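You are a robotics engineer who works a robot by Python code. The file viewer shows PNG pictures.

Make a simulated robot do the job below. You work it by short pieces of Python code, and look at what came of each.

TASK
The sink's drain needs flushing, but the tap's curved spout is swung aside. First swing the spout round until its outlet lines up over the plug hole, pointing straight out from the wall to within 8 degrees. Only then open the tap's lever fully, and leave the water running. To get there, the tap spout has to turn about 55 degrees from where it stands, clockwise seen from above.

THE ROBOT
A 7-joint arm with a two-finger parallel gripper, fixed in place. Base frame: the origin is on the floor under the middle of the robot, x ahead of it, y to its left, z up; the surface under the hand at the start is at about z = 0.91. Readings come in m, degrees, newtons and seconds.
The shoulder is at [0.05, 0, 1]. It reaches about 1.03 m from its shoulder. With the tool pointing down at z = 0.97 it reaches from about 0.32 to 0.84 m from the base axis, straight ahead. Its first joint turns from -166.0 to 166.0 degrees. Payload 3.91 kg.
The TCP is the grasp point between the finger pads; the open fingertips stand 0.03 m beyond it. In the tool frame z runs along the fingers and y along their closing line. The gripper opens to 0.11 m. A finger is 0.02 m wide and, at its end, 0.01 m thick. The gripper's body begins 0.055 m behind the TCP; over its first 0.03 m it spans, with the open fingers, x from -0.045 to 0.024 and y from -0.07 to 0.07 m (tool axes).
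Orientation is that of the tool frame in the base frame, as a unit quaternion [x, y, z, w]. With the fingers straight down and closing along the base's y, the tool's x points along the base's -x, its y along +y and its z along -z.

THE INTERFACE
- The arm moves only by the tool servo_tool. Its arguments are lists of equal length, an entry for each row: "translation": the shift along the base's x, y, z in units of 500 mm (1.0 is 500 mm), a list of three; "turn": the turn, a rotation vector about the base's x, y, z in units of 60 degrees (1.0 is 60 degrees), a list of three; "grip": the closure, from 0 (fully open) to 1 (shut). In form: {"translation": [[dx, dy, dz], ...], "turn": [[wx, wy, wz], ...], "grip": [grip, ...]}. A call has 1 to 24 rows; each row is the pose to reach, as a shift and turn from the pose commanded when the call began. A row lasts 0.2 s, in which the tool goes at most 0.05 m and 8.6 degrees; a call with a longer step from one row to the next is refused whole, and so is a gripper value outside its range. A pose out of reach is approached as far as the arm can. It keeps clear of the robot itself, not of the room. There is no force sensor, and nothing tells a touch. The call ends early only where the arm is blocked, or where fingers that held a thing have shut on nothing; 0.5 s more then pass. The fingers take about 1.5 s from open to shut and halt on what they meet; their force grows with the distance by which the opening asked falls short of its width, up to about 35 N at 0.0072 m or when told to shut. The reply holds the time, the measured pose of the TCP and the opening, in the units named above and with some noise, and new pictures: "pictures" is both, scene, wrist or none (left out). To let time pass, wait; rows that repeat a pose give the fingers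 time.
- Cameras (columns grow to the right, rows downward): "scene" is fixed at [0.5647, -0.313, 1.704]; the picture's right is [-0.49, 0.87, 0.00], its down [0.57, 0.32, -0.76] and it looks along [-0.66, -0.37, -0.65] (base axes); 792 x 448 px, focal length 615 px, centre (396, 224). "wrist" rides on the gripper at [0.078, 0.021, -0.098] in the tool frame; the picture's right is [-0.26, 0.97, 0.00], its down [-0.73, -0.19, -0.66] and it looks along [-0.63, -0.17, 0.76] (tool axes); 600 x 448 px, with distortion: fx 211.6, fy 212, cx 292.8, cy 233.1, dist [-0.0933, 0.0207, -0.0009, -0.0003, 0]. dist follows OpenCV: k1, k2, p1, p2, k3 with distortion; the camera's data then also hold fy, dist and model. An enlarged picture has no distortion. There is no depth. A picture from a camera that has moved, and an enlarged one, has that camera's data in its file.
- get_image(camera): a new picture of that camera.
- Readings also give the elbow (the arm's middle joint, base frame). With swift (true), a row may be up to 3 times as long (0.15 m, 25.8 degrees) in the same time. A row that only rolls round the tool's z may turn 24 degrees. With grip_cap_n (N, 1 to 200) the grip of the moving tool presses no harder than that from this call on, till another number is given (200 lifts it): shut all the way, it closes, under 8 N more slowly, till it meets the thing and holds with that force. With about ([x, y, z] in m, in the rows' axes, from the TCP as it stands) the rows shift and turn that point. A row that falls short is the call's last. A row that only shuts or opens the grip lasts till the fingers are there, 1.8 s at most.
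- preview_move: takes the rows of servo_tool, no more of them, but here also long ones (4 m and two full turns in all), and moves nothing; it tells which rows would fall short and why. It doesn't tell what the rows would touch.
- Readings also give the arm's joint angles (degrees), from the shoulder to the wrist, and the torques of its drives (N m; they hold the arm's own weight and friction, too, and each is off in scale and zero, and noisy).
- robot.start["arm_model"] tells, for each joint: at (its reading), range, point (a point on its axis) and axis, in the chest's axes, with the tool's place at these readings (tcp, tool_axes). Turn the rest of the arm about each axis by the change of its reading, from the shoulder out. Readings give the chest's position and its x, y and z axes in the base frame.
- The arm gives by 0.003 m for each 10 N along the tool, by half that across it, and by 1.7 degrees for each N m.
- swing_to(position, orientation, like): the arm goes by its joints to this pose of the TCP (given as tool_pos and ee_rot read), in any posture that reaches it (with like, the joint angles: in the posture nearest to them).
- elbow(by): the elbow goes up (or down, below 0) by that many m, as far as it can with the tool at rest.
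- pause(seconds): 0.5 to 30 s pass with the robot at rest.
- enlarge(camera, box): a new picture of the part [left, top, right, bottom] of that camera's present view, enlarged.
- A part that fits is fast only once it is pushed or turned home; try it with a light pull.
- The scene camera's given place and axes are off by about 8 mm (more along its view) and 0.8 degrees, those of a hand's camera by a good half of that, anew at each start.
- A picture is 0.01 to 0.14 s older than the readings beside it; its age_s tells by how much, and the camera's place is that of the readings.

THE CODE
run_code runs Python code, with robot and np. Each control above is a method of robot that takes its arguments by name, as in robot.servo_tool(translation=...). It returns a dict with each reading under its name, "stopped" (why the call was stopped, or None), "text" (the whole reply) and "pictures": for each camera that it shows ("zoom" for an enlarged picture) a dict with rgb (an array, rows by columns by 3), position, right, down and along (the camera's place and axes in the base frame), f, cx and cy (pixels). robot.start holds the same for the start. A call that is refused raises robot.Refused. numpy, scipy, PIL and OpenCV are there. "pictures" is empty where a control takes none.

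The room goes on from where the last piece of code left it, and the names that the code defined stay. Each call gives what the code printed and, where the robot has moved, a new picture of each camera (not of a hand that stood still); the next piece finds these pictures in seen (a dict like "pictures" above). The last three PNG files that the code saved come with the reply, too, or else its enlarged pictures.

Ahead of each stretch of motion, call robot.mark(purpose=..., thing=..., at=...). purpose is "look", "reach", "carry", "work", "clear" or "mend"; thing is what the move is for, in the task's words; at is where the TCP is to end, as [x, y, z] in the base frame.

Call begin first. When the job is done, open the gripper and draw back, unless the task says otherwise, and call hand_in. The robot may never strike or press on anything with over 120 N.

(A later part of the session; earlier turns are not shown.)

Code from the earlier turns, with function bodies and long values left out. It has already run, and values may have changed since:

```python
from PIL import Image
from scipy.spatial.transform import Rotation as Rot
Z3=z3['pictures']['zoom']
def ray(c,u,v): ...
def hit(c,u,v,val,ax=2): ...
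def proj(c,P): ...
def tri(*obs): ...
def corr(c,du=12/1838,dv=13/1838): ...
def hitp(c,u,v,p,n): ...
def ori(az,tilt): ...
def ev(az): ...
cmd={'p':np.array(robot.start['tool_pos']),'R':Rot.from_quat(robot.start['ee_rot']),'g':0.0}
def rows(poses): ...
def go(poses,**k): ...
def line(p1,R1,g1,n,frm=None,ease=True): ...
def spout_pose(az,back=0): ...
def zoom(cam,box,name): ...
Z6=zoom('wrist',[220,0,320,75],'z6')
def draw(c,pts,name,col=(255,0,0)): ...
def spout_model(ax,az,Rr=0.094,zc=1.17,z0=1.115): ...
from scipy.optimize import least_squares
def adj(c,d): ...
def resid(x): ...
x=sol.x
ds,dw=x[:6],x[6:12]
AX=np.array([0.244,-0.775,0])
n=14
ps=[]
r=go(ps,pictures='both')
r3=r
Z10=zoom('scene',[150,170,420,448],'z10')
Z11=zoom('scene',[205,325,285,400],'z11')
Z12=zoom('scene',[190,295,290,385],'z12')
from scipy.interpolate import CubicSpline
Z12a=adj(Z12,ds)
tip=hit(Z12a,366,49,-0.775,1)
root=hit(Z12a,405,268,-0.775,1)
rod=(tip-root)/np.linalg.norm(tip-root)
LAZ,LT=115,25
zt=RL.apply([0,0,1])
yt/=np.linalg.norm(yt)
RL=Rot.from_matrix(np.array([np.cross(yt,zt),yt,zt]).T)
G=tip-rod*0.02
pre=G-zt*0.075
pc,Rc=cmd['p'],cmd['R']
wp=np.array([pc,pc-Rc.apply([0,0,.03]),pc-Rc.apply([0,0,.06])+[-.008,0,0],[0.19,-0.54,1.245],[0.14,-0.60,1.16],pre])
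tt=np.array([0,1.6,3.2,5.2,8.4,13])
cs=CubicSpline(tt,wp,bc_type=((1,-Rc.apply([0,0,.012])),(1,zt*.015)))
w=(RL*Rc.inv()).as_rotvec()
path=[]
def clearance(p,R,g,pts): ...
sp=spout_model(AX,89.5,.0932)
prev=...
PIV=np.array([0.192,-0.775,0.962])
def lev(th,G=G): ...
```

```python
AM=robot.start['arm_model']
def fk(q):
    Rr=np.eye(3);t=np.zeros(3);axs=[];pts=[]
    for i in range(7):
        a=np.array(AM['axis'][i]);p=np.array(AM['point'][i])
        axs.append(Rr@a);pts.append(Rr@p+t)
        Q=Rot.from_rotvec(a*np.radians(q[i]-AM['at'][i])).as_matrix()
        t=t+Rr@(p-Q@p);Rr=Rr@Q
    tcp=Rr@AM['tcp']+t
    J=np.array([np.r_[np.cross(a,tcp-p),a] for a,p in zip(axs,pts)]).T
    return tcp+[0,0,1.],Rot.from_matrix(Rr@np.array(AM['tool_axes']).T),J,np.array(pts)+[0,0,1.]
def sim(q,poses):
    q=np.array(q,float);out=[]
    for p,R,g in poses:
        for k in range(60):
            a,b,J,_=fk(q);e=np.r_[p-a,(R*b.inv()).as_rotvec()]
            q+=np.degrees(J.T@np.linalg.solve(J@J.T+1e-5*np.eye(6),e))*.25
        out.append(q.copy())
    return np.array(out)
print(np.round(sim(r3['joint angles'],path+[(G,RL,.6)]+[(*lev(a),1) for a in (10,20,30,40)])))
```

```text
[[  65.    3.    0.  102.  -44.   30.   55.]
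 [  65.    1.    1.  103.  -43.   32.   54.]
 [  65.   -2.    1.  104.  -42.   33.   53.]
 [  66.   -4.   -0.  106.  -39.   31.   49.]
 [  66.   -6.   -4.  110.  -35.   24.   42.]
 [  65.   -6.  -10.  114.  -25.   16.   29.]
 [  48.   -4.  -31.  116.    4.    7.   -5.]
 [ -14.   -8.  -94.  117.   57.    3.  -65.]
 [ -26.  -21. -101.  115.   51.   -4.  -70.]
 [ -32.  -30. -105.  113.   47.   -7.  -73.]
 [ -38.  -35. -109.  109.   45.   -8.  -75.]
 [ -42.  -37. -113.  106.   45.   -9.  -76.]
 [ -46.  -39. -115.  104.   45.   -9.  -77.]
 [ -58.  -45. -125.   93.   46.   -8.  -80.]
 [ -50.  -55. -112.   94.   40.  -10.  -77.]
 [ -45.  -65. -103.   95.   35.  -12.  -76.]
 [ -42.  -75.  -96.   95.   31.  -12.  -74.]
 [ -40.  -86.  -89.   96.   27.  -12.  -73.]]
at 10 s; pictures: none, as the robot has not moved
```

```python
def sim(q,poses):
    q=np.array(q,float);out=[];idx=[0,1,3,4,5,6]
    for p,R,g in poses:
        for k in range(80):
            a,b,J,_=fk(q);e=np.r_[p-a,(R*b.inv()).as_rotvec()];J=J[:,idx]
            q[idx]+=np.degrees(J.T@np.linalg.solve(J@J.T+1e-5*np.eye(6),e))*.25
        out.append(q.copy())
    return np.array(out)
def plan(LAZ,LT):
    global RL,zt,yt,G,pre,path
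    RL=ori(LAZ,LT)
    zt=RL.apply([0,0,1]);yt=np.cross(zt,-rod);yt/=np.linalg.norm(yt);RL=Rot.from_matrix(np.array([np.cross(yt,zt),yt,zt]).T)
    G=tip-rod*0.018-zt*.008
    pre=G-zt*0.065
    wp=np.array([pc,pc-Rc.apply([0,0,.03]),pc-Rc.apply([0,0,.055])+[-.006,0,0],[0.195,-0.55,1.25],[0.145,-0.625,1.19],pre])
    tt=np.array([0,1.6,3.2,5.2,8.6,14])
    cs=CubicSpline(tt,wp,bc_type=((1,-Rc.apply([0,0,.012])),(1,zt*.015)))
    w=(RL*Rc.inv()).as_rotvec();path=[]
    for t in range(1,15):
        s=np.clip((t-2)/9,0,1);s=s*s*(3-2*s)
        path.append((cs(t),Rot.from_rotvec(w*s)*Rc,.55 if t<9 else .68))
    full=path+[(G,RL,.68)]+[(*lev(a,G),.9) for a in (10,20,30,40)]
    Q=sim(r3['joint angles'],full)
    for (p,R,g),q in zip(full,Q): print(p,round(clearance(p,R,g,sp),3),np.round(q))
    return full
full=plan(122,52)
```

```text
[ 0.2439 -0.5838  1.2344] 0.01 [ 65.   3.   0. 102. -44.  30.  55.]
[ 0.244  -0.5673  1.2462] 0.015 [ 64.   1.   0. 103. -43.  32.  54.]
[ 0.2401 -0.5549  1.255 ] 0.023 [ 64.  -1.   0. 103. -40.  32.  50.]
[ 0.2238 -0.5478  1.2572] 0.025 [ 67.  -3.   0. 104. -31.  31.  39.]
[ 0.1998 -0.5486  1.2519] 0.024 [ 72.  -4.   0. 105. -17.  30.  22.]
[ 0.1779 -0.5604  1.2396] 0.019 [ 77.  -2.   0. 104.  -2.  30.   2.]
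[ 0.1611 -0.5815  1.222 ] 0.025 [ 81.   1.   0. 102.  11.  33. -15.]
[ 0.1495 -0.6081  1.202 ] 0.041 [ 85.   6.   0.  98.  19.  36. -27.]
[ 0.143  -0.6362  1.1823] 0.029 [ 87.  12.   0.  93.  24.  40. -34.]
[ 0.1411 -0.6632  1.1642] 0.027 [ 87.  17.   0.  89.  26.  43. -38.]
[ 0.1427 -0.6879  1.1478] 0.034 [ 88.  21.   0.  85.  26.  43. -39.]
[ 0.1466 -0.7092  1.1329] 0.037 [ 87.  24.   0.  82.  26.  43. -39.]
[ 0.1518 -0.7259  1.1194] 0.039 [ 87.  27.   0.  80.  26.  42. -39.]
[ 0.157  -0.7369  1.107 ] 0.039 [ 86.  29.   0.  78.  26.  41. -39.]
[ 0.1782 -0.7708  1.0558] 0.012 [ 85.  36.   0.  74.  27.  38. -39.]
[ 0.1621 -0.7708  1.052 ] 0.034 [ 89.  36.   0.  76.  44.  40. -51.]
[ 0.147  -0.7708  1.0454] 0.049 [ 92.  37.   0.  78.  59.  43. -61.]
[ 0.1332 -0.7708  1.0363] 0.062 [ 95.  39.   0.  80.  72.  49. -68.]
[ 0.1212 -0.7708  1.025 ] 0.073 [ 97.  42.   0.  80.  82.  55. -74.]
at 10 s; pictures: none, as the robot has not moved
```

```python
print(robot.preview_move(**rows(full))['text'])
robot.mark(purpose='clear',thing='tap spout',at=list(map(float,path[2][0])))
r=go([(pc,Rc,.55)]+path[:3])
robot.mark(purpose='reach',thing="tap's lever",at=list(map(float,G)))
r=go(path[3:],pictures='both');r4=r
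```

```text
every row is in reach
t: 13.0
tool_pos: [0.2408, -0.555, 1.2552]
ee_rot: [0.624, 0.635, -0.32, 0.325]
width: 0.0501
joint angles: [64.5, -1.0, 0.4, 103.2, -39.6, 32.6, 50.0]
joint torques: [-0.47, -7.95, 0.03, -6.83, -0.27, -0.79, 0.09]
elbow: [0.0644, -0.0298, 1.4217]
joints allow a turn about the tool's z of: [120.0, -220.0]
chest position: [0.0009, -0.0004, 0.9996]
chest axes: [[1.0, 0.0004, 0.0], [-0.0004, 1.0, 0.0], [0.0, 0.0, 1.0]]
stopped None err [ 0.0007 -0.0001  0.0002] [ 0.1508 -0.0043 -0.0096]
t: 15.6
tool_pos: [0.1599, -0.7354, 1.1074]
ee_rot: [0.489, 0.809, -0.146, 0.291]
width: 0.0349
joint angles: [79.8, 29.1, -9.6, 78.3, 33.3, 43.1, -43.2]
joint torques: [0.59, -17.57, -1.05, -6.6, 0.84, -0.71, -0.01]
elbow: [0.0868, -0.2358, 1.3468]
joints allow a turn about the tool's z of: [230.0, -180.0]
chest position: [0.0009, -0.0005, 0.9996]
chest axes: [[1.0, 0.0004, 0.0], [-0.0004, 1.0, 0.0001], [0.0, -0.0001, 1.0]]
stopped None err [0.0029 0.0015 0.0004] [ 0.0575 -0.1074  0.0499]
at 16 s; pictures: scene, wrist
```

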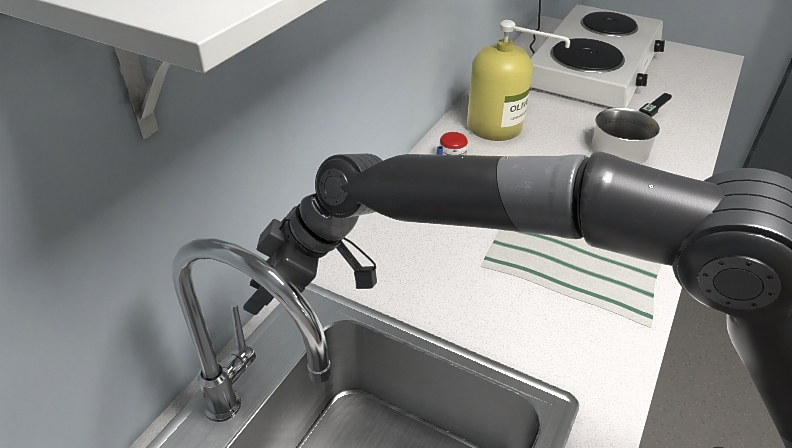

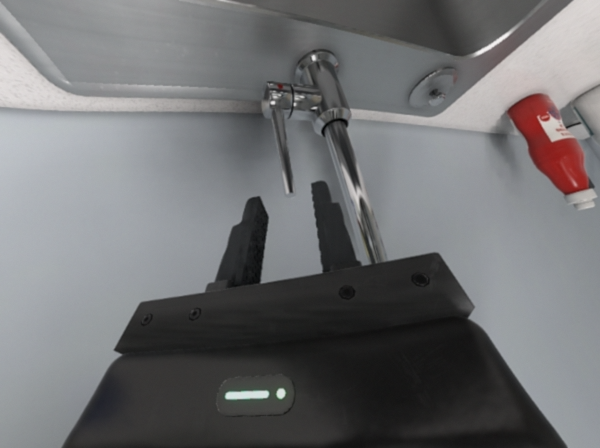

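```python
Z13=zoom('wrist',[205,45,405,215],'z13')
Z14=zoom('wrist',[250,70,330,130],'z14')
Z15=zoom('scene',[190,280,310,385],'z15')
print(proj(adj(Z13,dw),[tip,root,x[21:24]]))
```

```text
[[258.3535 395.3891]
 [222.1544 186.0169]
 [228.5859 118.0227]]
at 16 s; pictures: z13.png, z14.png, z15.png
```

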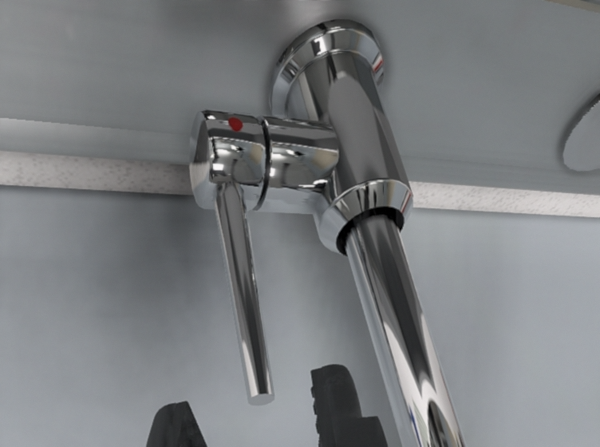

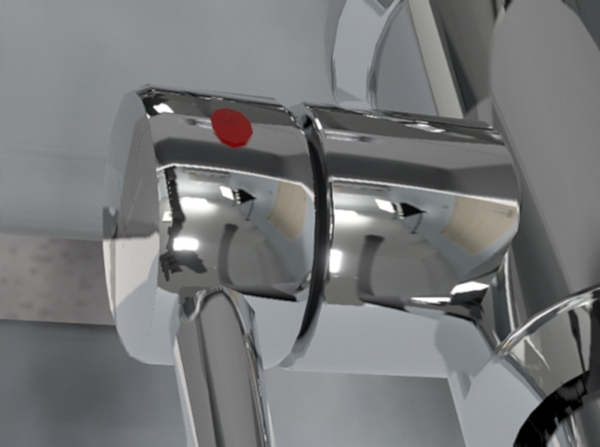

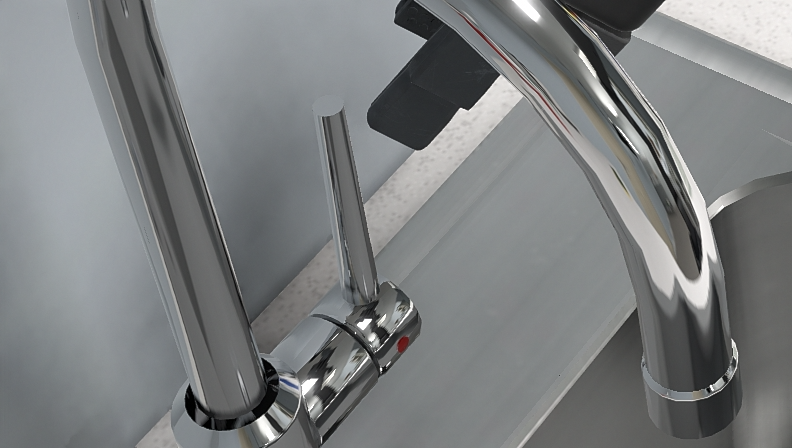

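```python
extra=[(Z13,'w',2,(261,398),1.5),(Z13,'w',1,(235.5,124),1.5),(Z13,'w',-2,(370,231),3),(Z13,'w',-1,(328,77),5),(Z15,'s',2,(328,105),1.5),(Z15,'s',1,(403,344),1.5)]
sol=least_squares(resid,x,x_scale=.01);x=sol.x
sd=np.sqrt(np.diag(np.linalg.inv(sol.jac.T@sol.jac)))
print(sol.cost,x[:3],np.degrees(x[3:6]),x[6:9],np.degrees(x[9:12]),x[12:18],sd[12:18]);print(x[18:].reshape(-1,3));print(sd[18:].reshape(-1,3))
ds,dw=x[:6],x[6:12]
print('root',tri((adj(Z15,ds),361,294),(adj(Z13,dw),229,190)))
print('outlet ring now',hit(adj(Z15,ds),691,363,x[20]))
print('drain',[hit(adj(Z3,dw),345,223,z) for z in (.72,.74,.76)])
```

```text
12.536814728409615 [-0.0012  0.0074 -0.0073] [-0.1825  0.2455 -0.2257] [ 0.0043 -0.0019 -0.0017] [-0.3257  0.1839  0.4254] [ 0.0309  0.0015  0.2485 -0.7766  0.9092  0.9932] [0.0015 0.0003 0.0014 0.0022 0.0035 0.0028]
[[ 0.0941 -0.6688  1.1308]
 [ 0.1901 -0.7605  0.9616]
 [ 0.1821 -0.7779  1.0663]
 [-0.0158 -0.8219  0.9063]
 [-0.0189 -0.322   0.9161]]
[[0.0013 0.0014 0.0017]
 [0.001  0.002  0.0028]
 [0.001  0.0018 0.0018]
 [0.0027 0.0044 0.0052]
 [0.0028 0.0025 0.0062]]
root (array([ 0.1884, -0.7771,  0.9763]), [0.00012876722379290772, 0.0001287672237930749])
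outlet ring now [ 0.2454 -0.5871  1.1308]
drain [array([ 0.2621, -0.5758,  0.72  ]), array([ 0.2469, -0.5703,  0.74  ]), array([ 0.2316, -0.5648,  0.76  ])]
at 16 s; pictures: none, as the robot has not moved
```

```python
tip=x[24:27].copy();root=np.array([0.1884,-0.7771,0.9763]);rod=(tip-root)/np.linalg.norm(tip-root)
off=np.array([0.002,0.001,0.0003])
G=tip-rod*0.018-zt*.010-off
PIV=np.array([0.197,-0.7772,0.961])-off
robot.mark(purpose='reach',thing="tap's lever",at=list(map(float,G)))
r=go(line(G,RL,.68,4)+[(G,RL,1.0)],grip_cap_n=14,pictures='both');r5=r
Z16=zoom('wrist',[200,70,380,240],'z16')
Z17=zoom('scene',[190,280,310,385],'z17')
```

```text
t: 19.1
tool_pos: [0.1796, -0.7729, 1.0575]
ee_rot: [0.489, 0.809, -0.142, 0.292]
width: 0.0117
joint angles: [79.6, 36.4, -8.5, 73.5, 34.5, 40.5, -43.1]
joint torques: [-0.14, -20.05, -0.79, -7.77, 0.92, -1.05, -0.1]
elbow: [0.0956, -0.2774, 1.3136]
joints allow a turn about the tool's z of: [230.0, -180.0]
chest position: [0.0009, -0.0005, 0.9996]
chest axes: [[1.0, 0.0004, 0.0], [-0.0004, 1.0, 0.0001], [0.0, -0.0001, 1.0]]
stopped None err [0.0015 0.0006 0.0016] [ 0.3725 -0.4245  0.2   ]
at 19 s; pictures: scene, wrist, z16.png, z17.png
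```

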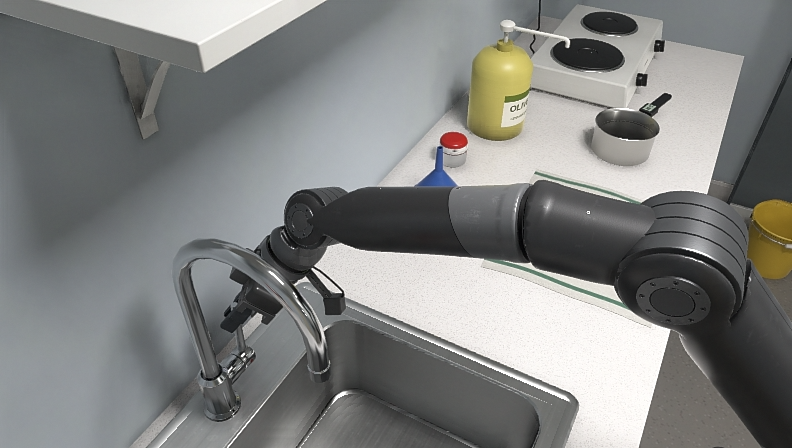

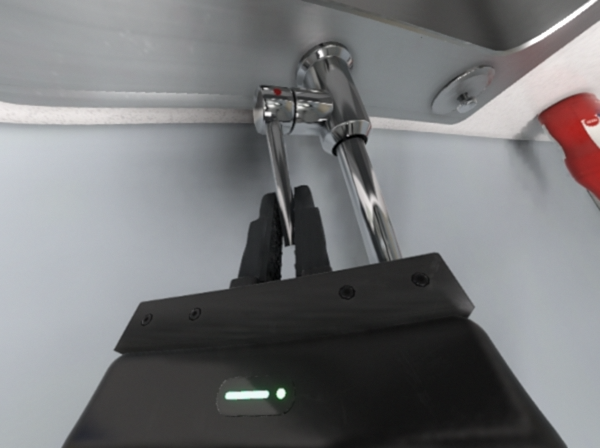

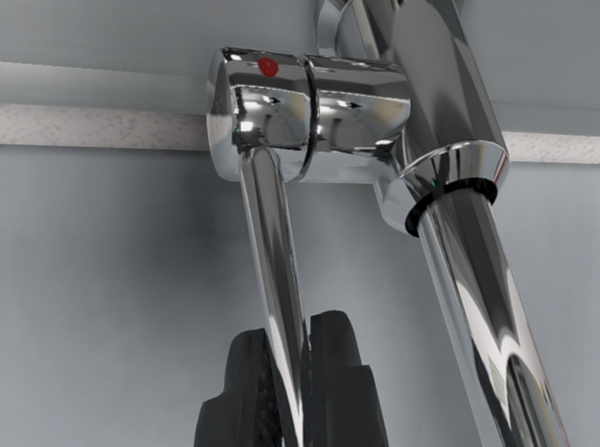

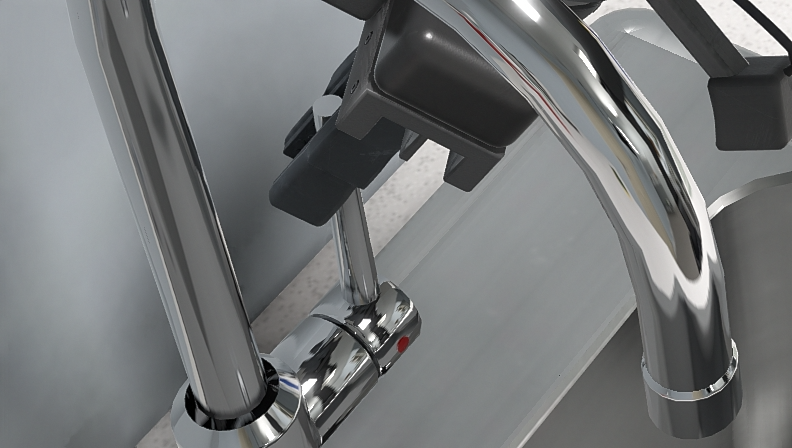

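```python
robot.mark(purpose='work',thing="tap's lever",at=list(map(float,lev(3,G)[0])))
r=go([(*lev(a,G),1.0) for a in (1.5,3)],pictures='both');r6=r
Z18=zoom('wrist',[200,70,380,240],'z18')
Z19=zoom('scene',[190,280,310,385],'z19')
```

```text
t: 20.0
tool_pos: [0.1794, -0.7728, 1.0574]
ee_rot: [0.49, 0.804, -0.139, 0.307]
width: 0.0119
joint angles: [81.0, 36.2, -6.9, 74.3, 36.5, 39.6, -44.9]
joint torques: [6.8, -19.77, -7.2, -7.38, 0.39, -1.34, 0.41]
elbow: [0.0917, -0.2791, 1.3176]
joints allow a turn about the tool's z of: [230.0, -180.0]
chest position: [0.0011, -0.0005, 0.9996]
chest axes: [[1.0, 0.0004, -0.0003], [-0.0004, 1.0, 0.0001], [0.0003, -0.0001, 1.0]]
stopped None err [0.0063 0.0007 0.0025] [-0.2459  0.8334  0.1731]
at 20 s; pictures: scene, wrist, z18.png, z19.png
```

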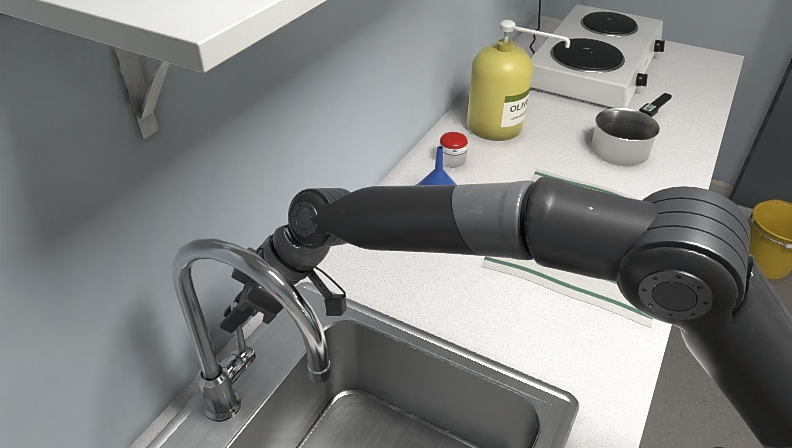

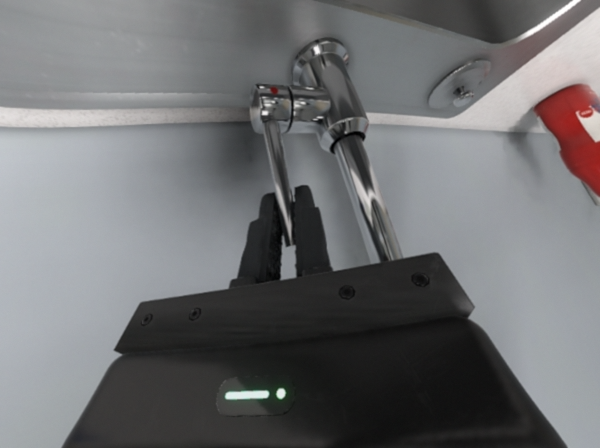

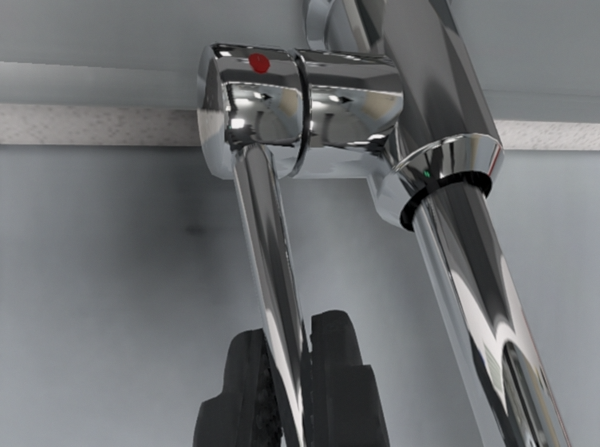

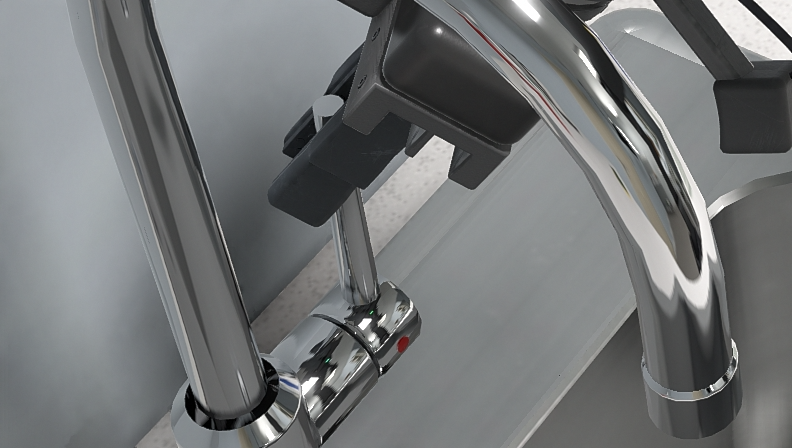

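```python
def fwd(th):
    Q=Rot.from_rotvec([-np.radians(th),0,0]);return PIV+Q.apply(G-PIV),Q*RL
robot.mark(purpose='work',thing="tap's lever",at=list(map(float,fwd(5)[0])))
r=go([(*fwd(a),1.0) for a in (0.5,2.5,5)],pictures='both');r7=r
Z20=zoom('wrist',[200,70,380,240],'z20')
Z21=zoom('scene',[190,280,310,385],'z21')
```

```text
t: 20.9
tool_pos: [0.1793, -0.7668, 1.0563]
ee_rot: [0.479, 0.8, -0.177, 0.315]
width: 0.0115
joint angles: [81.0, 33.7, -5.6, 79.4, 37.5, 32.6, -48.5]
joint torques: [-1.09, -20.11, -0.52, -6.72, 0.25, -0.41, -0.21]
elbow: [0.0893, -0.2636, 1.3263]
joints allow a turn about the tool's z of: [240.0, -190.0]
chest position: [0.0009, -0.0006, 0.9996]
chest axes: [[1.0, 0.0004, 0.0], [-0.0004, 1.0, 0.0003], [0.0, -0.0003, 1.0]]
stopped None err [ 0.0012 -0.0016  0.0012] [ 0.3519 -0.7322 -0.1231]
at 22 s; pictures: scene, wrist, z20.png, z21.png
```

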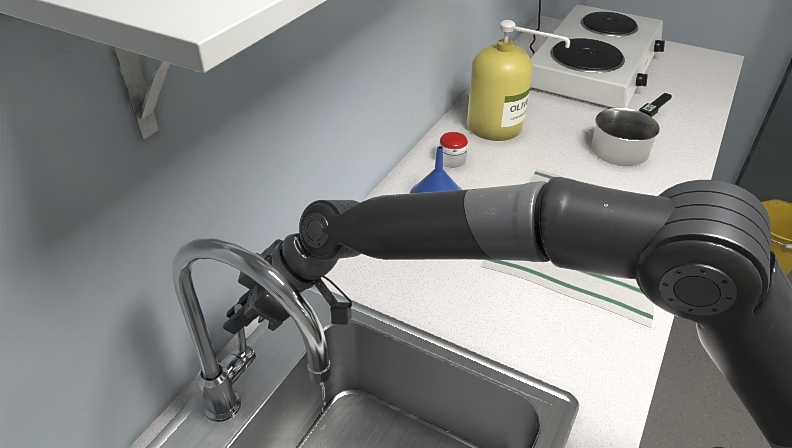

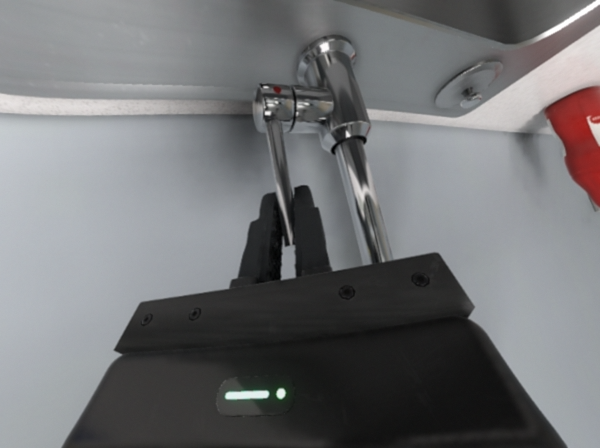

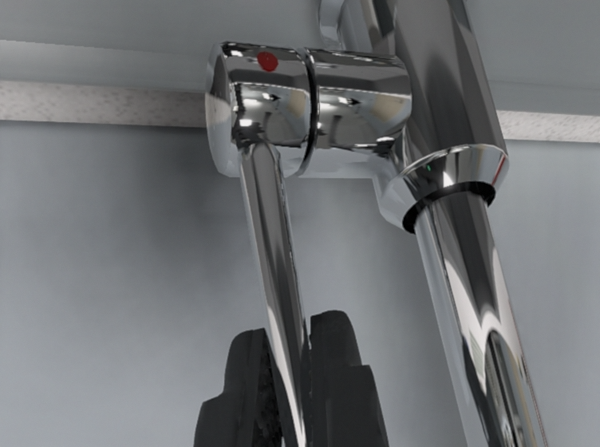

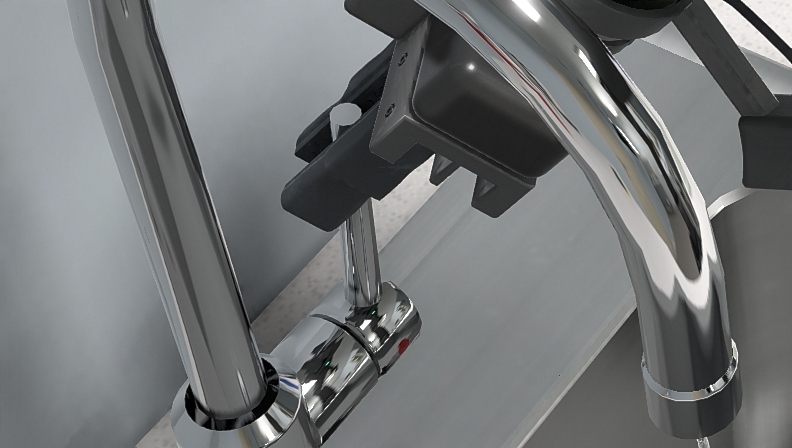

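```python
C0=G+zt*.010
def fw2(th,k=1.2):
    ph=k*max(0,th-5)
    Sp=Rot.from_rotvec(rod*np.radians(ph));Q=Rot.from_rotvec([-np.radians(th),0,0])
    return PIV+Q.apply(C0+Sp.apply(G-C0)-PIV),Q*Sp*RL
stream=np.array([[0.2454,-0.587,z] for z in np.linspace(.8,1.11,12)])
sp2=np.vstack([spout_model([.2465,-.7776],90.5,.094),stream])
ths=list(range(10,96,5));ps=[(*fw2(a),.9) for a in ths]
for a,(p,R,g),q in zip(ths,ps,sim(r7['joint angles'],ps)): print(a,p,round(clearance(p,R,g,sp2),3),np.round(q),p+R.apply([.1,.021,-.1]),p+R.apply([0,0,-.2]))
print([round(np.degrees((ps[i+1][1]*ps[i][1].inv()).magnitude()),1) for i in range(3)])
print(robot.preview_move(**rows(ps))['text'])
```

```text
10 [ 0.1775 -0.7574  1.0537] 0.024 [ 82.  32.  -6.  84.  50.  29. -68.] [ 0.1145 -0.6292  1.0487] [ 0.1016 -0.6334  1.191 ]
15 [ 0.177  -0.7497  1.0515] 0.027 [ 82.  31.  -6.  88.  63.  29. -88.] [ 0.101  -0.6296  1.0363] [ 0.091  -0.6216  1.1787]
20 [ 0.1766 -0.7423  1.0488] 0.031 [  83.   30.   -6.   91.   74.   30. -107.] [ 0.0884 -0.6322  1.0252] [ 0.0813 -0.6116  1.1665]
25 [ 0.1762 -0.7352  1.0455] 0.037 [  84.   30.   -6.   93.   83.   32. -123.] [ 0.0769 -0.6367  1.0157] [ 0.0726 -0.6034  1.1547]
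30 [ 0.1758 -0.7284  1.0417] 0.042 [  85.   30.   -6.   95.   89.   35. -137.] [ 0.0664 -0.6427  1.0081] [ 0.065  -0.5967  1.1435]
35 [ 0.1755 -0.722   1.0373] 0.041 [  85.   30.   -6.   97.   93.   38. -149.] [ 0.0572 -0.6496  1.0026] [ 0.0585 -0.591   1.133 ]
40 [ 0.1752 -0.716   1.0325] 0.04 [  86.   30.   -6.   98.   96.   40. -161.] [ 0.0493 -0.657   0.9992] [ 0.0532 -0.5862  1.1233]
45 [ 0.175  -0.7104  1.0272] 0.043 [  86.   30.   -6.  100.   98.   42. -171.] [ 0.0428 -0.6644  0.998 ] [ 0.0492 -0.5818  1.1145]
50 [ 0.1749 -0.7053  1.0215] 0.05 [  86.   31.   -6.  101.  100.   43. -181.] [ 0.0379 -0.6714  0.9988] [ 0.0465 -0.5776  1.1064]
55 [ 0.1749 -0.7006  1.0154] 0.055 [  87.   31.   -6.  102.  101.   44. -191.] [ 0.0345 -0.6774  1.0015] [ 0.0452 -0.5733  1.0988]
60 [ 0.1749 -0.6965  1.009 ] 0.06 [  86.   31.   -6.  103.  103.   44. -201.] [ 0.0326 -0.6821  1.0057] [ 0.0452 -0.5686  1.0917]
65 [ 0.1749 -0.6928  1.0022] 0.062 [  86.   31.   -6.  104.  105.   44. -212.] [ 0.0324 -0.6852  1.011 ] [ 0.0466 -0.5635  1.0847]
70 [ 0.1751 -0.6897  0.9952] 0.061 [  86.   31.   -6.  105.  107.   44. -222.] [ 0.0338 -0.6865  1.0172] [ 0.0493 -0.5578  1.0776]
75 [ 0.1752 -0.6872  0.9879] 0.048 [  86.   31.   -6.  107.  111.   43. -233.] [ 0.0368 -0.6857  1.0236] [ 0.0533 -0.5515  1.07  ]
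80 [ 0.1755 -0.6853  0.9805] 0.036 [  85.   31.   -6.  108.  116.   42. -245.] [ 0.0413 -0.683   1.0298] [ 0.0587 -0.5447  1.0616]
85 [ 0.1758 -0.6839  0.9728] 0.027 [  84.   31.   -6.  110.  122.   41. -258.] [ 0.0474 -0.6783  1.0354] [ 0.0652 -0.5374  1.0521]
90 [ 0.1762 -0.6832  0.9651] 0.017 [  83.   32.   -6.  111.  129.   41. -272.] [ 0.0549 -0.6717  1.0399] [ 0.0729 -0.5299  1.0414]
95 [ 0.1766 -0.6831  0.9572] 0.009 [  82.   32.   -6.  113.  137.   41. -286.] [ 0.0638 -0.6636  1.0429] [ 0.0816 -0.5224  1.029 ]
[np.float64(8.1), np.float64(8.1), np.float64(8.1)]
every row is in reach
at 25 s; pictures: scene, wrist
```

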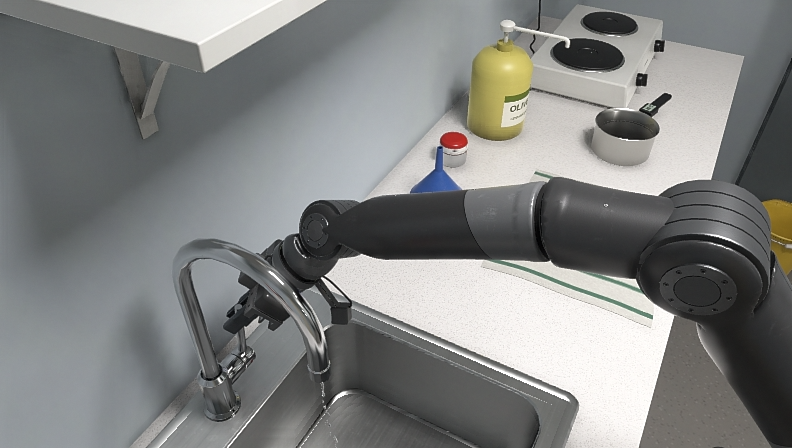

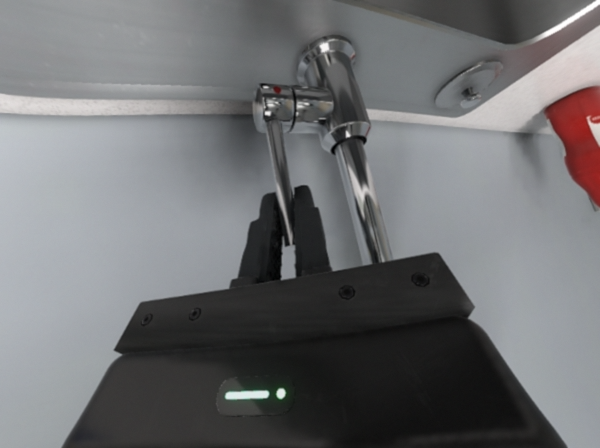

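```python
def fw2(th,k=1.0,m=0.3):
    u=max(0,th-5)
    Pv=Rot.from_rotvec(yt*np.radians(m*u))
    Sp=Rot.from_rotvec(rod*np.radians(k*u))*Pv;Q=Rot.from_rotvec([-np.radians(th),0,0])
    return PIV+Q.apply(C0+Sp.apply(G-C0)-PIV),Q*Sp*RL
for k,m in [(.6,.3),(.6,.45),(.9,.3),(.9,.45),(1.2,.35)]:
    ths=[15,25,35,45,52,60];ps=[(*fw2(a,k,m),.9) for a in ths];print(k,m)
    for a,(p,R,g),q in zip(ths,ps,sim(r7['joint angles'],ps)): print('  ',a,round(clearance(p,R,g,sp2),3),np.round(q),R.apply([0,0,-1]))
```

```text
0.6 0.3
   15 0.026 [ 81.  31.  -6.  88.  53.  25. -73.] [-0.3573  0.6512  0.6696]
   25 0.03 [  81.   28.   -6.   94.   75.   21. -104.] [-0.3766  0.7073  0.5982]
   35 0.02 [  81.   27.   -6.  100.  102.   21. -140.] [-0.3843  0.7598  0.5244]
   45 0.012 [  80.   27.   -6.  106.  126.   24. -173.] [-0.3809  0.8101  0.4458]
   52 0.009 [  80.   27.   -6.  109.  140.   29. -193.] [-0.3723  0.844   0.3862]
   60 0.006 [  79.   28.   -6.  113.  151.   36. -211.] [-0.3565  0.8807  0.3119]
0.6 0.45
   15 0.026 [ 81.  31.  -6.  87.  48.  26. -68.] [-0.3455  0.6375  0.6886]
   25 0.031 [ 80.  28.  -6.  93.  63.  21. -92.] [-0.3482  0.6873  0.6374]
   35 0.013 [  80.   27.   -6.   99.   87.   17. -124.] [-0.3347  0.7409  0.5823]
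   45 0.007 [  79.   26.   -6.  104.  121.   16. -167.] [-0.306   0.7988  0.5179]
   52 0.004 [  78.   26.   -6.  108.  145.   19. -196.] [-0.2775  0.841   0.4644]
   60 0.001 [  76.   26.   -6.  112.  164.   26. -220.] [-0.2374  0.8887  0.3922]
0.9 0.3
   15 0.026 [ 82.  31.  -6.  87.  54.  28. -77.] [-0.381  0.635  0.672]
   25 0.034 [  82.   29.   -6.   93.   72.   25. -106.] [-0.4161  0.6741  0.6103]
   35 0.027 [  82.   28.   -6.   98.   90.   25. -137.] [-0.4318  0.7129  0.5526]
   45 0.021 [  82.   27.   -6.  103.  109.   25. -168.] [-0.4291  0.7564  0.4937]
   52 0.02 [  81.   27.   -6.  107.  123.   27. -191.] [-0.4173  0.7906  0.4482]
   60 0.023 [  80.   27.   -6.  110.  138.   31. -215.] [-0.3951  0.8326  0.3881]
0.9 0.45
   15 0.026 [ 81.  31.  -6.  86.  49.  28. -72.] [-0.3684  0.622   0.6909]
   25 0.033 [ 81.  29.  -6.  92.  62.  25. -96.] [-0.3843  0.6572  0.6484]
   35 0.022 [  81.   27.   -6.   97.   77.   21. -124.] [-0.3753  0.7015  0.6059]
   45 0.013 [  80.   26.   -6.  103.  103.   18. -161.] [-0.3436  0.7581  0.5542]
   52 0.011 [  79.   26.   -6.  106.  128.   18. -194.] [-0.3101  0.8043  0.5069]
   60 0.012 [  77.   26.   -6.  111.  155.   22. -228.] [-0.2625  0.8604  0.4368]
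1.2 0.35
   15 0.027 [ 82.  31.  -6.  86.  53.  30. -78.] [-0.3994  0.6136  0.6812]
   25 0.038 [  82.   30.   -6.   91.   66.   29. -106.] [-0.4403  0.633   0.6367]
   35 0.031 [  82.   28.   -6.   96.   77.   27. -132.] [-0.4497  0.6602  0.6015]
   45 0.028 [  82.   27.   -6.  101.   91.   25. -162.] [-0.4311  0.7036  0.5649]
   52 0.031 [  81.   26.   -6.  104.  106.   23. -187.] [-0.4041  0.7447  0.5311]
   60 0.038 [  80.   26.   -6.  108.  129.   23. -221.] [-0.3624  0.8004  0.4776]
at 25 s; pictures: none, as the robot has not moved
```

```python
K,M=1.1,.2
def report(r,th):
    e=np.array(r['tool_pos'])-cmd['p'];t=np.radians(th)
    f=np.array([0,np.cos(t),-np.sin(t)]);rr=np.array([0,np.sin(t),np.cos(t)])
    print('th',th,'lag mm',round(-e@f*1e3,1),'radial',round(e@rr*1e3,1),'x',round(e[0]*1e3,1));return -e@f
robot.mark(purpose='work',thing="tap's lever",at=list(map(float,fw2(25,K,M)[0])))
r=go([(*fw2(a,K,M),1.0) for a in (8,12.5,17,21.5,25)],pictures='both');report(r,25)
Z22=zoom('wrist',[180,60,400,260],'z22')
Z23=zoom('scene',[190,290,350,430],'z23')
```

```text
t: 27.2
tool_pos: [0.1772, -0.7366, 1.0471]
ee_rot: [0.259, 0.853, -0.276, 0.36]
width: 0.0122
joint angles: [104.4, 31.4, 23.8, 92.2, 53.4, 19.2, -100.4]
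joint torques: [-2.46, -18.57, 6.44, -5.71, 0.26, 0.05, -0.32]
elbow: [0.001, -0.2461, 1.3397]
joints allow a turn about the tool's z of: [280.0, -170.0]
chest position: [0.0008, -0.0006, 0.9996]
chest axes: [[1.0, 0.0004, 0.0001], [-0.0004, 1.0, 0.0002], [-0.0001, -0.0002, 1.0]]
stopped None err [ 0.0005 -0.0014  0.0011] [ 0.2258 -0.9426 -0.0855]
th 25 lag mm 1.7 radial 0.4 x 0.5
at 28 s; pictures: scene, wrist, z22.png, z23.png
```

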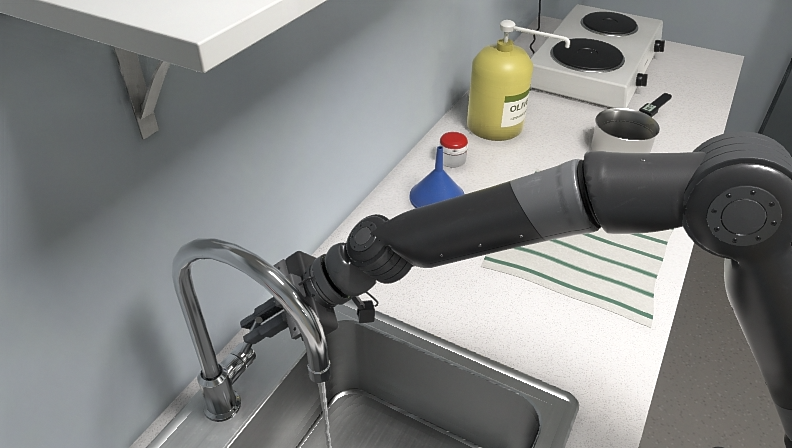

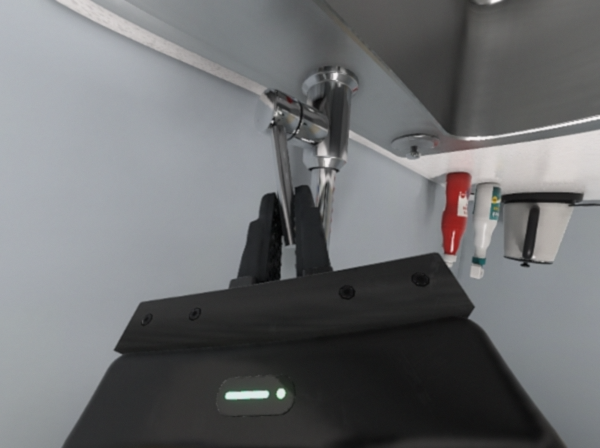

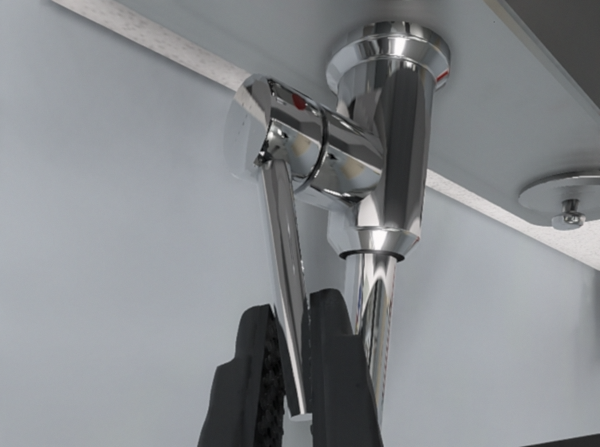

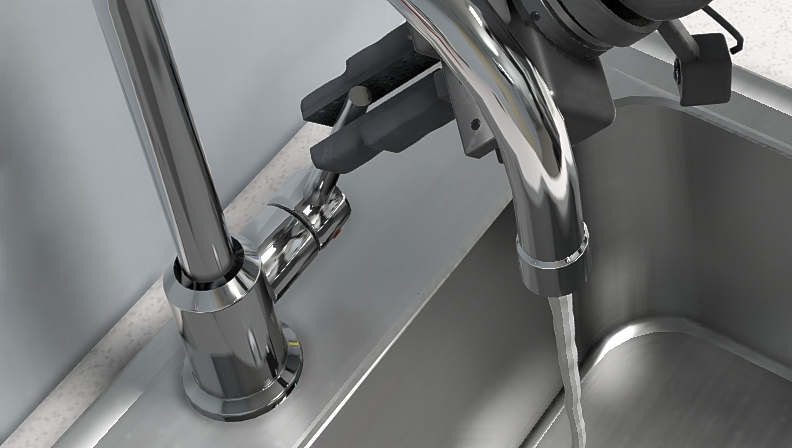

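```python
th=25
robot.mark(purpose='work',thing="tap's lever",at=list(map(float,fw2(49,K,M)[0])))
while th<49:
    r=go([(*fw2(a,K,M),1.0) for a in (th+3,th+6)]);th+=6
    if report(r,th)>0.0038 or r['stopped']: break
Z24=zoom('wrist',[180,60,400,260],'z24')
Z25=zoom('scene',[190,290,350,430],'z25')
```

```text
t: 28.6
tool_pos: [0.1749, -0.7273, 1.0423]
ee_rot: [0.19, 0.861, -0.309, 0.356]
width: 0.0122
joint angles: [112.4, 32.8, 33.9, 95.2, 56.4, 15.5, -115.7]
joint torques: [-2.94, -16.99, 8.96, -6.11, 0.18, 0.13, -0.33]
elbow: [-0.0277, -0.2433, 1.3346]
joints allow a turn about the tool's z of: [300.0, -160.0]
chest position: [0.0008, -0.0005, 0.9996]
chest axes: [[1.0, 0.0004, 0.0001], [-0.0004, 1.0, 0.0002], [-0.0001, -0.0002, 1.0]]
stopped None err [-0.0016 -0.0003  0.0009] [ 0.3582 -0.9422  0.0704]
th 31 lag mm 0.7 radial 0.6 x -1.6
t: 29.4
tool_pos: [0.1753, -0.7189, 1.038]
ee_rot: [0.122, 0.867, -0.342, 0.342]
width: 0.012
joint angles: [119.4, 35.1, 43.3, 97.8, 57.0, 11.3, -128.6]
joint torques: [-2.63, -16.47, 9.73, -5.4, 0.12, 0.16, -0.27]
elbow: [-0.0562, -0.2454, 1.3268]
joints allow a turn about the tool's z of: [320.0, -160.0]
chest position: [0.0008, -0.0005, 0.9996]
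chest axes: [[1.0, 0.0004, 0.0001], [-0.0004, 1.0, 0.0002], [-0.0001, -0.0002, 1.0]]
stopped None err [-0.001   0.0003  0.0019] [ 0.7841 -0.6391  0.1741]
th 37 lag mm 0.9 radial 1.8 x -1.0
t: 30.7
tool_pos: [0.1749, -0.7144, 1.0349]
ee_rot: [0.056, 0.866, -0.38, 0.321]
width: 0.0132
joint angles: [125.7, 38.7, 52.6, 99.9, 54.7, 5.8, -139.5]
joint torques: [-2.5, -12.82, 10.6, 0.06, -0.44, 0.69, -0.49]
elbow: [-0.0887, -0.247, 1.3141]
joints allow a turn about the tool's z of: [330.0, -160.0]
chest position: [0.0008, -0.0006, 0.9996]
chest axes: [[1.0, 0.0004, 0.0002], [-0.0004, 1.0, 0.0002], [-0.0002, -0.0002, 1.0]]
stopped None err [-0.0013 -0.0024  0.005 ] [ 0.7108 -0.4535  0.0112]
th 43 lag mm 5.1 radial 2.0 x -1.3
at 31 s; pictures: scene, wrist, z24.png, z25.png
```

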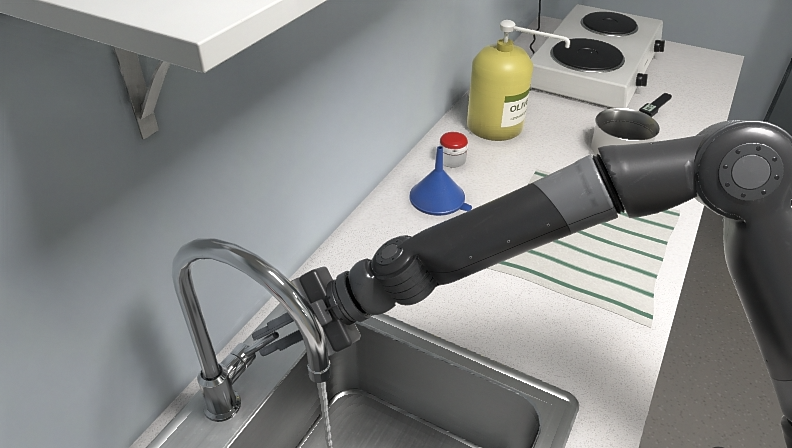

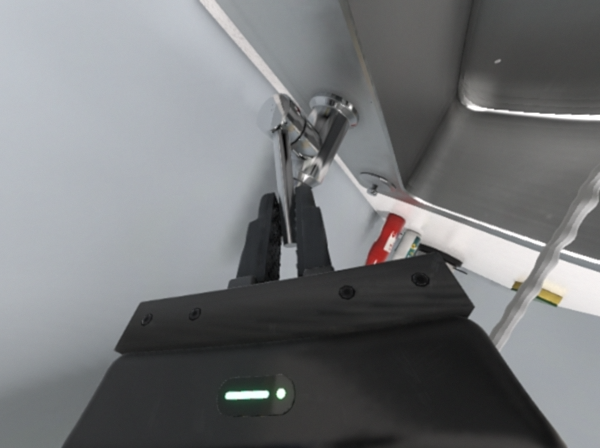

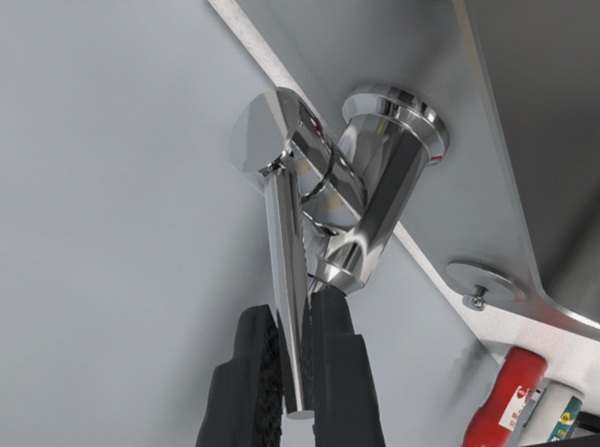

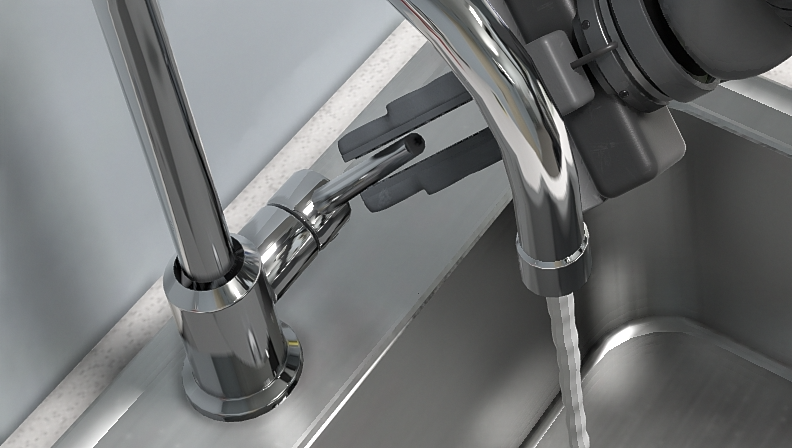

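```python
def lang(c,u,v):
    p=hit(adj(c,ds),u,v,tip[0],0);d=p-np.array([0,-0.7775,0.961]);return p,np.degrees(np.arctan2(d[1],d[2])),np.hypot(d[1],d[2])
print(lang(Z15,328,105),lang(Z21,344,113),lang(Z23,359,95),lang(Z25,415,143),sep='\n')
pe,Re=fw2(40.5,K,M)[0],cmd['R']
back=pe-Re.apply([0,0,.075])
Rout=ori(135,50)
end=back+np.array([-.03,.05,.09])
out=line(back,Re,.6,4,frm=(pe,Re,.6),ease=False)+line(end,Re,0,5,frm=(back,Re,.6),ease=False)
out=line(pe-Re.apply([0,0,.16]),Re,.6,8,frm=(pe,Re,.6))
out=[(p,R,.6 if i<3 else max(0,.6-.15*(i-2))) for i,(p,R,g) in enumerate(out)]
for (p,R,g),q in zip(out,sim(r['joint angles'],out)): print(p,g,round(clearance(p,R,g,sp2),3),np.round(q))
print(robot.preview_move(**rows(out))['text'])
```

```text
(array([ 0.1821, -0.7779,  1.0661]), np.float64(-0.23058275175656914), np.float64(0.10514439967788558))
(array([ 0.1821, -0.7714,  1.0659]), np.float64(3.353273553722878), np.float64(0.10509388495249856))
(array([ 0.1821, -0.737 ,  1.058 ]), np.float64(22.645845977343793), np.float64(0.1051336506920519))
(array([ 0.1821, -0.7097,  1.0427]), np.float64(39.70691082986798), np.float64(0.10617746132351914))
[ 0.1694 -0.7056  1.0393] 0.6 0.033 [ 127.   37.   53.  102.   65.    6. -150.]
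[ 0.1597 -0.6922  1.0489] 0.6 0.038 [ 129.   34.   53.  104.   68.    8. -152.]
[ 0.1481 -0.6762  1.0603] 0.6 0.051 [ 131.   31.   53.  106.   71.   11. -153.]
[ 0.1356 -0.659   1.0726] 0.44999999999999996 0.066 [ 134.   27.   53.  108.   72.   14. -153.]
[ 0.123  -0.6417  1.085 ] 0.3 0.076 [ 137.   24.   53.  110.   73.   17. -153.]
[ 0.1114 -0.6257  1.0964] 0.15000000000000002 0.077 [ 139.   20.   53.  112.   73.   20. -152.]
[ 0.1017 -0.6124  1.106 ] 0 0.083 [ 142.   17.   53.  114.   74.   24. -151.]
[ 0.0948 -0.603   1.1127] 0 0.091 [ 143.   15.   53.  114.   74.   26. -151.]
every row is in reach
at 31 s; pictures: scene, wrist
```

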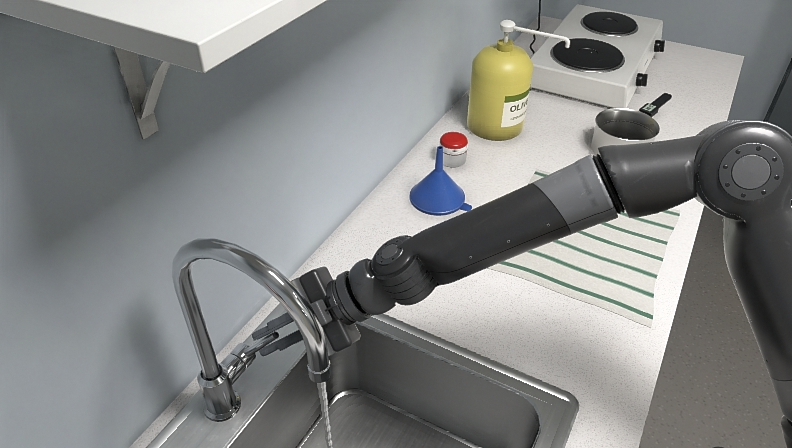

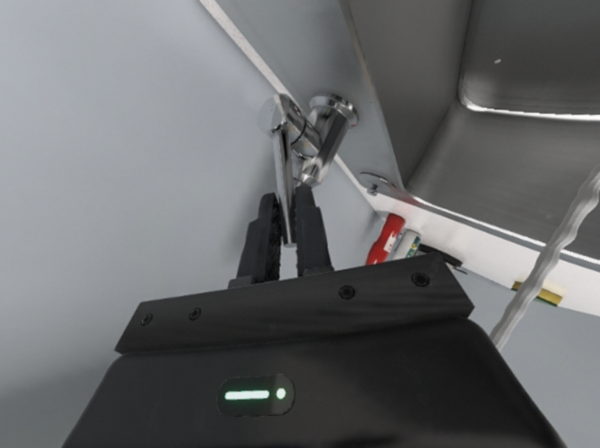

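```python
robot.mark(purpose='clear',thing="tap's lever",at=list(map(float,out[-1][0])))
r=go([(cmd['p'],cmd['R'],.6)]+out,pictures='both')
Z26=zoom('scene',[190,290,350,430],'z26')
Z27=zoom('wrist',[200,0,600,300],'z27')
```

```text
t: 33.5
tool_pos: [0.0952, -0.6017, 1.1141]
ee_rot: [0.052, 0.865, -0.385, 0.317]
width: 0.1099
joint angles: [156.0, 22.0, 70.3, 114.3, 59.8, 17.8, -141.1]
joint torques: [0.16, -7.72, 6.66, -5.57, 0.74, -0.25, -0.02]
elbow: [-0.091, -0.1046, 1.3864]
joints allow a turn about the tool's z of: [320.0, -150.0]
chest position: [0.0009, -0.0004, 0.9996]
chest axes: [[1.0, 0.0004, 0.0], [-0.0004, 1.0, 0.0], [0.0, 0.0, 1.0]]
stopped None err [0.0004 0.0013 0.0014] [0.0498 0.1132 0.0427]
at 34 s; pictures: scene, wrist, z26.png, z27.png
```

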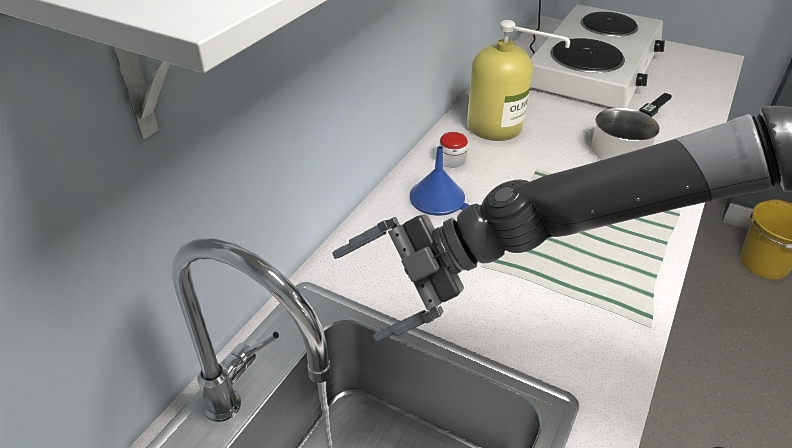

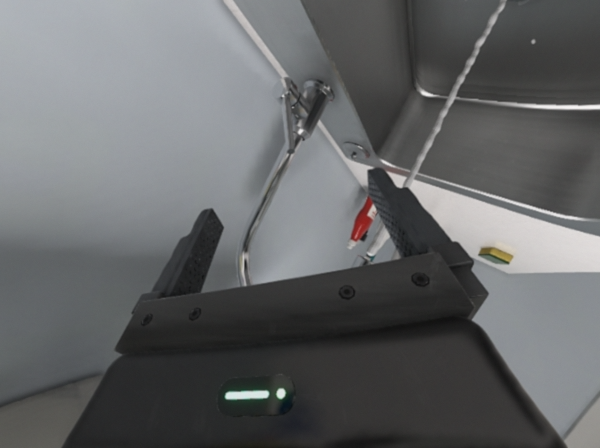

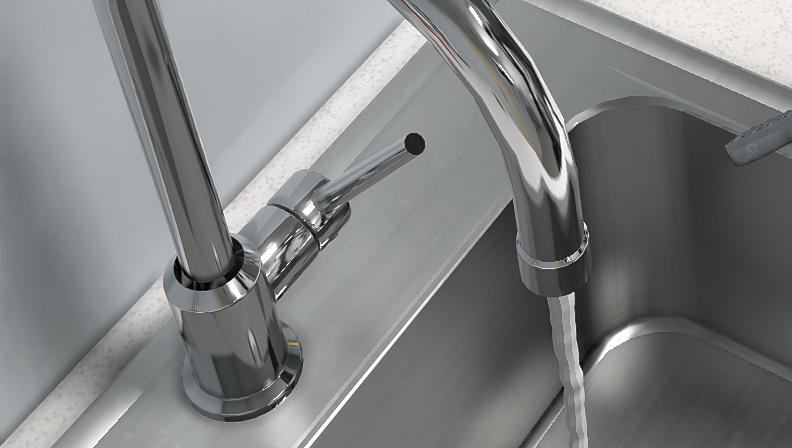

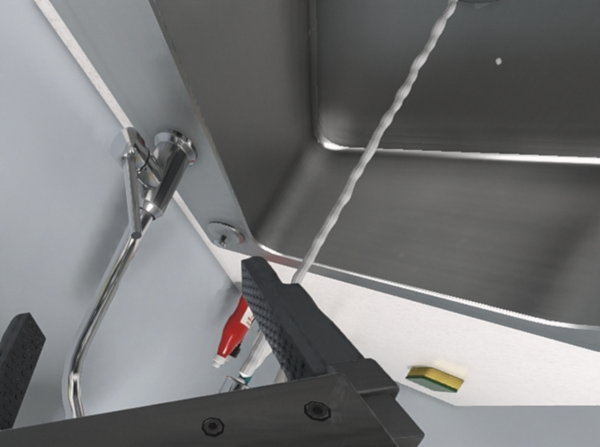

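Request:
hand_in()

```text
Handed in.
```

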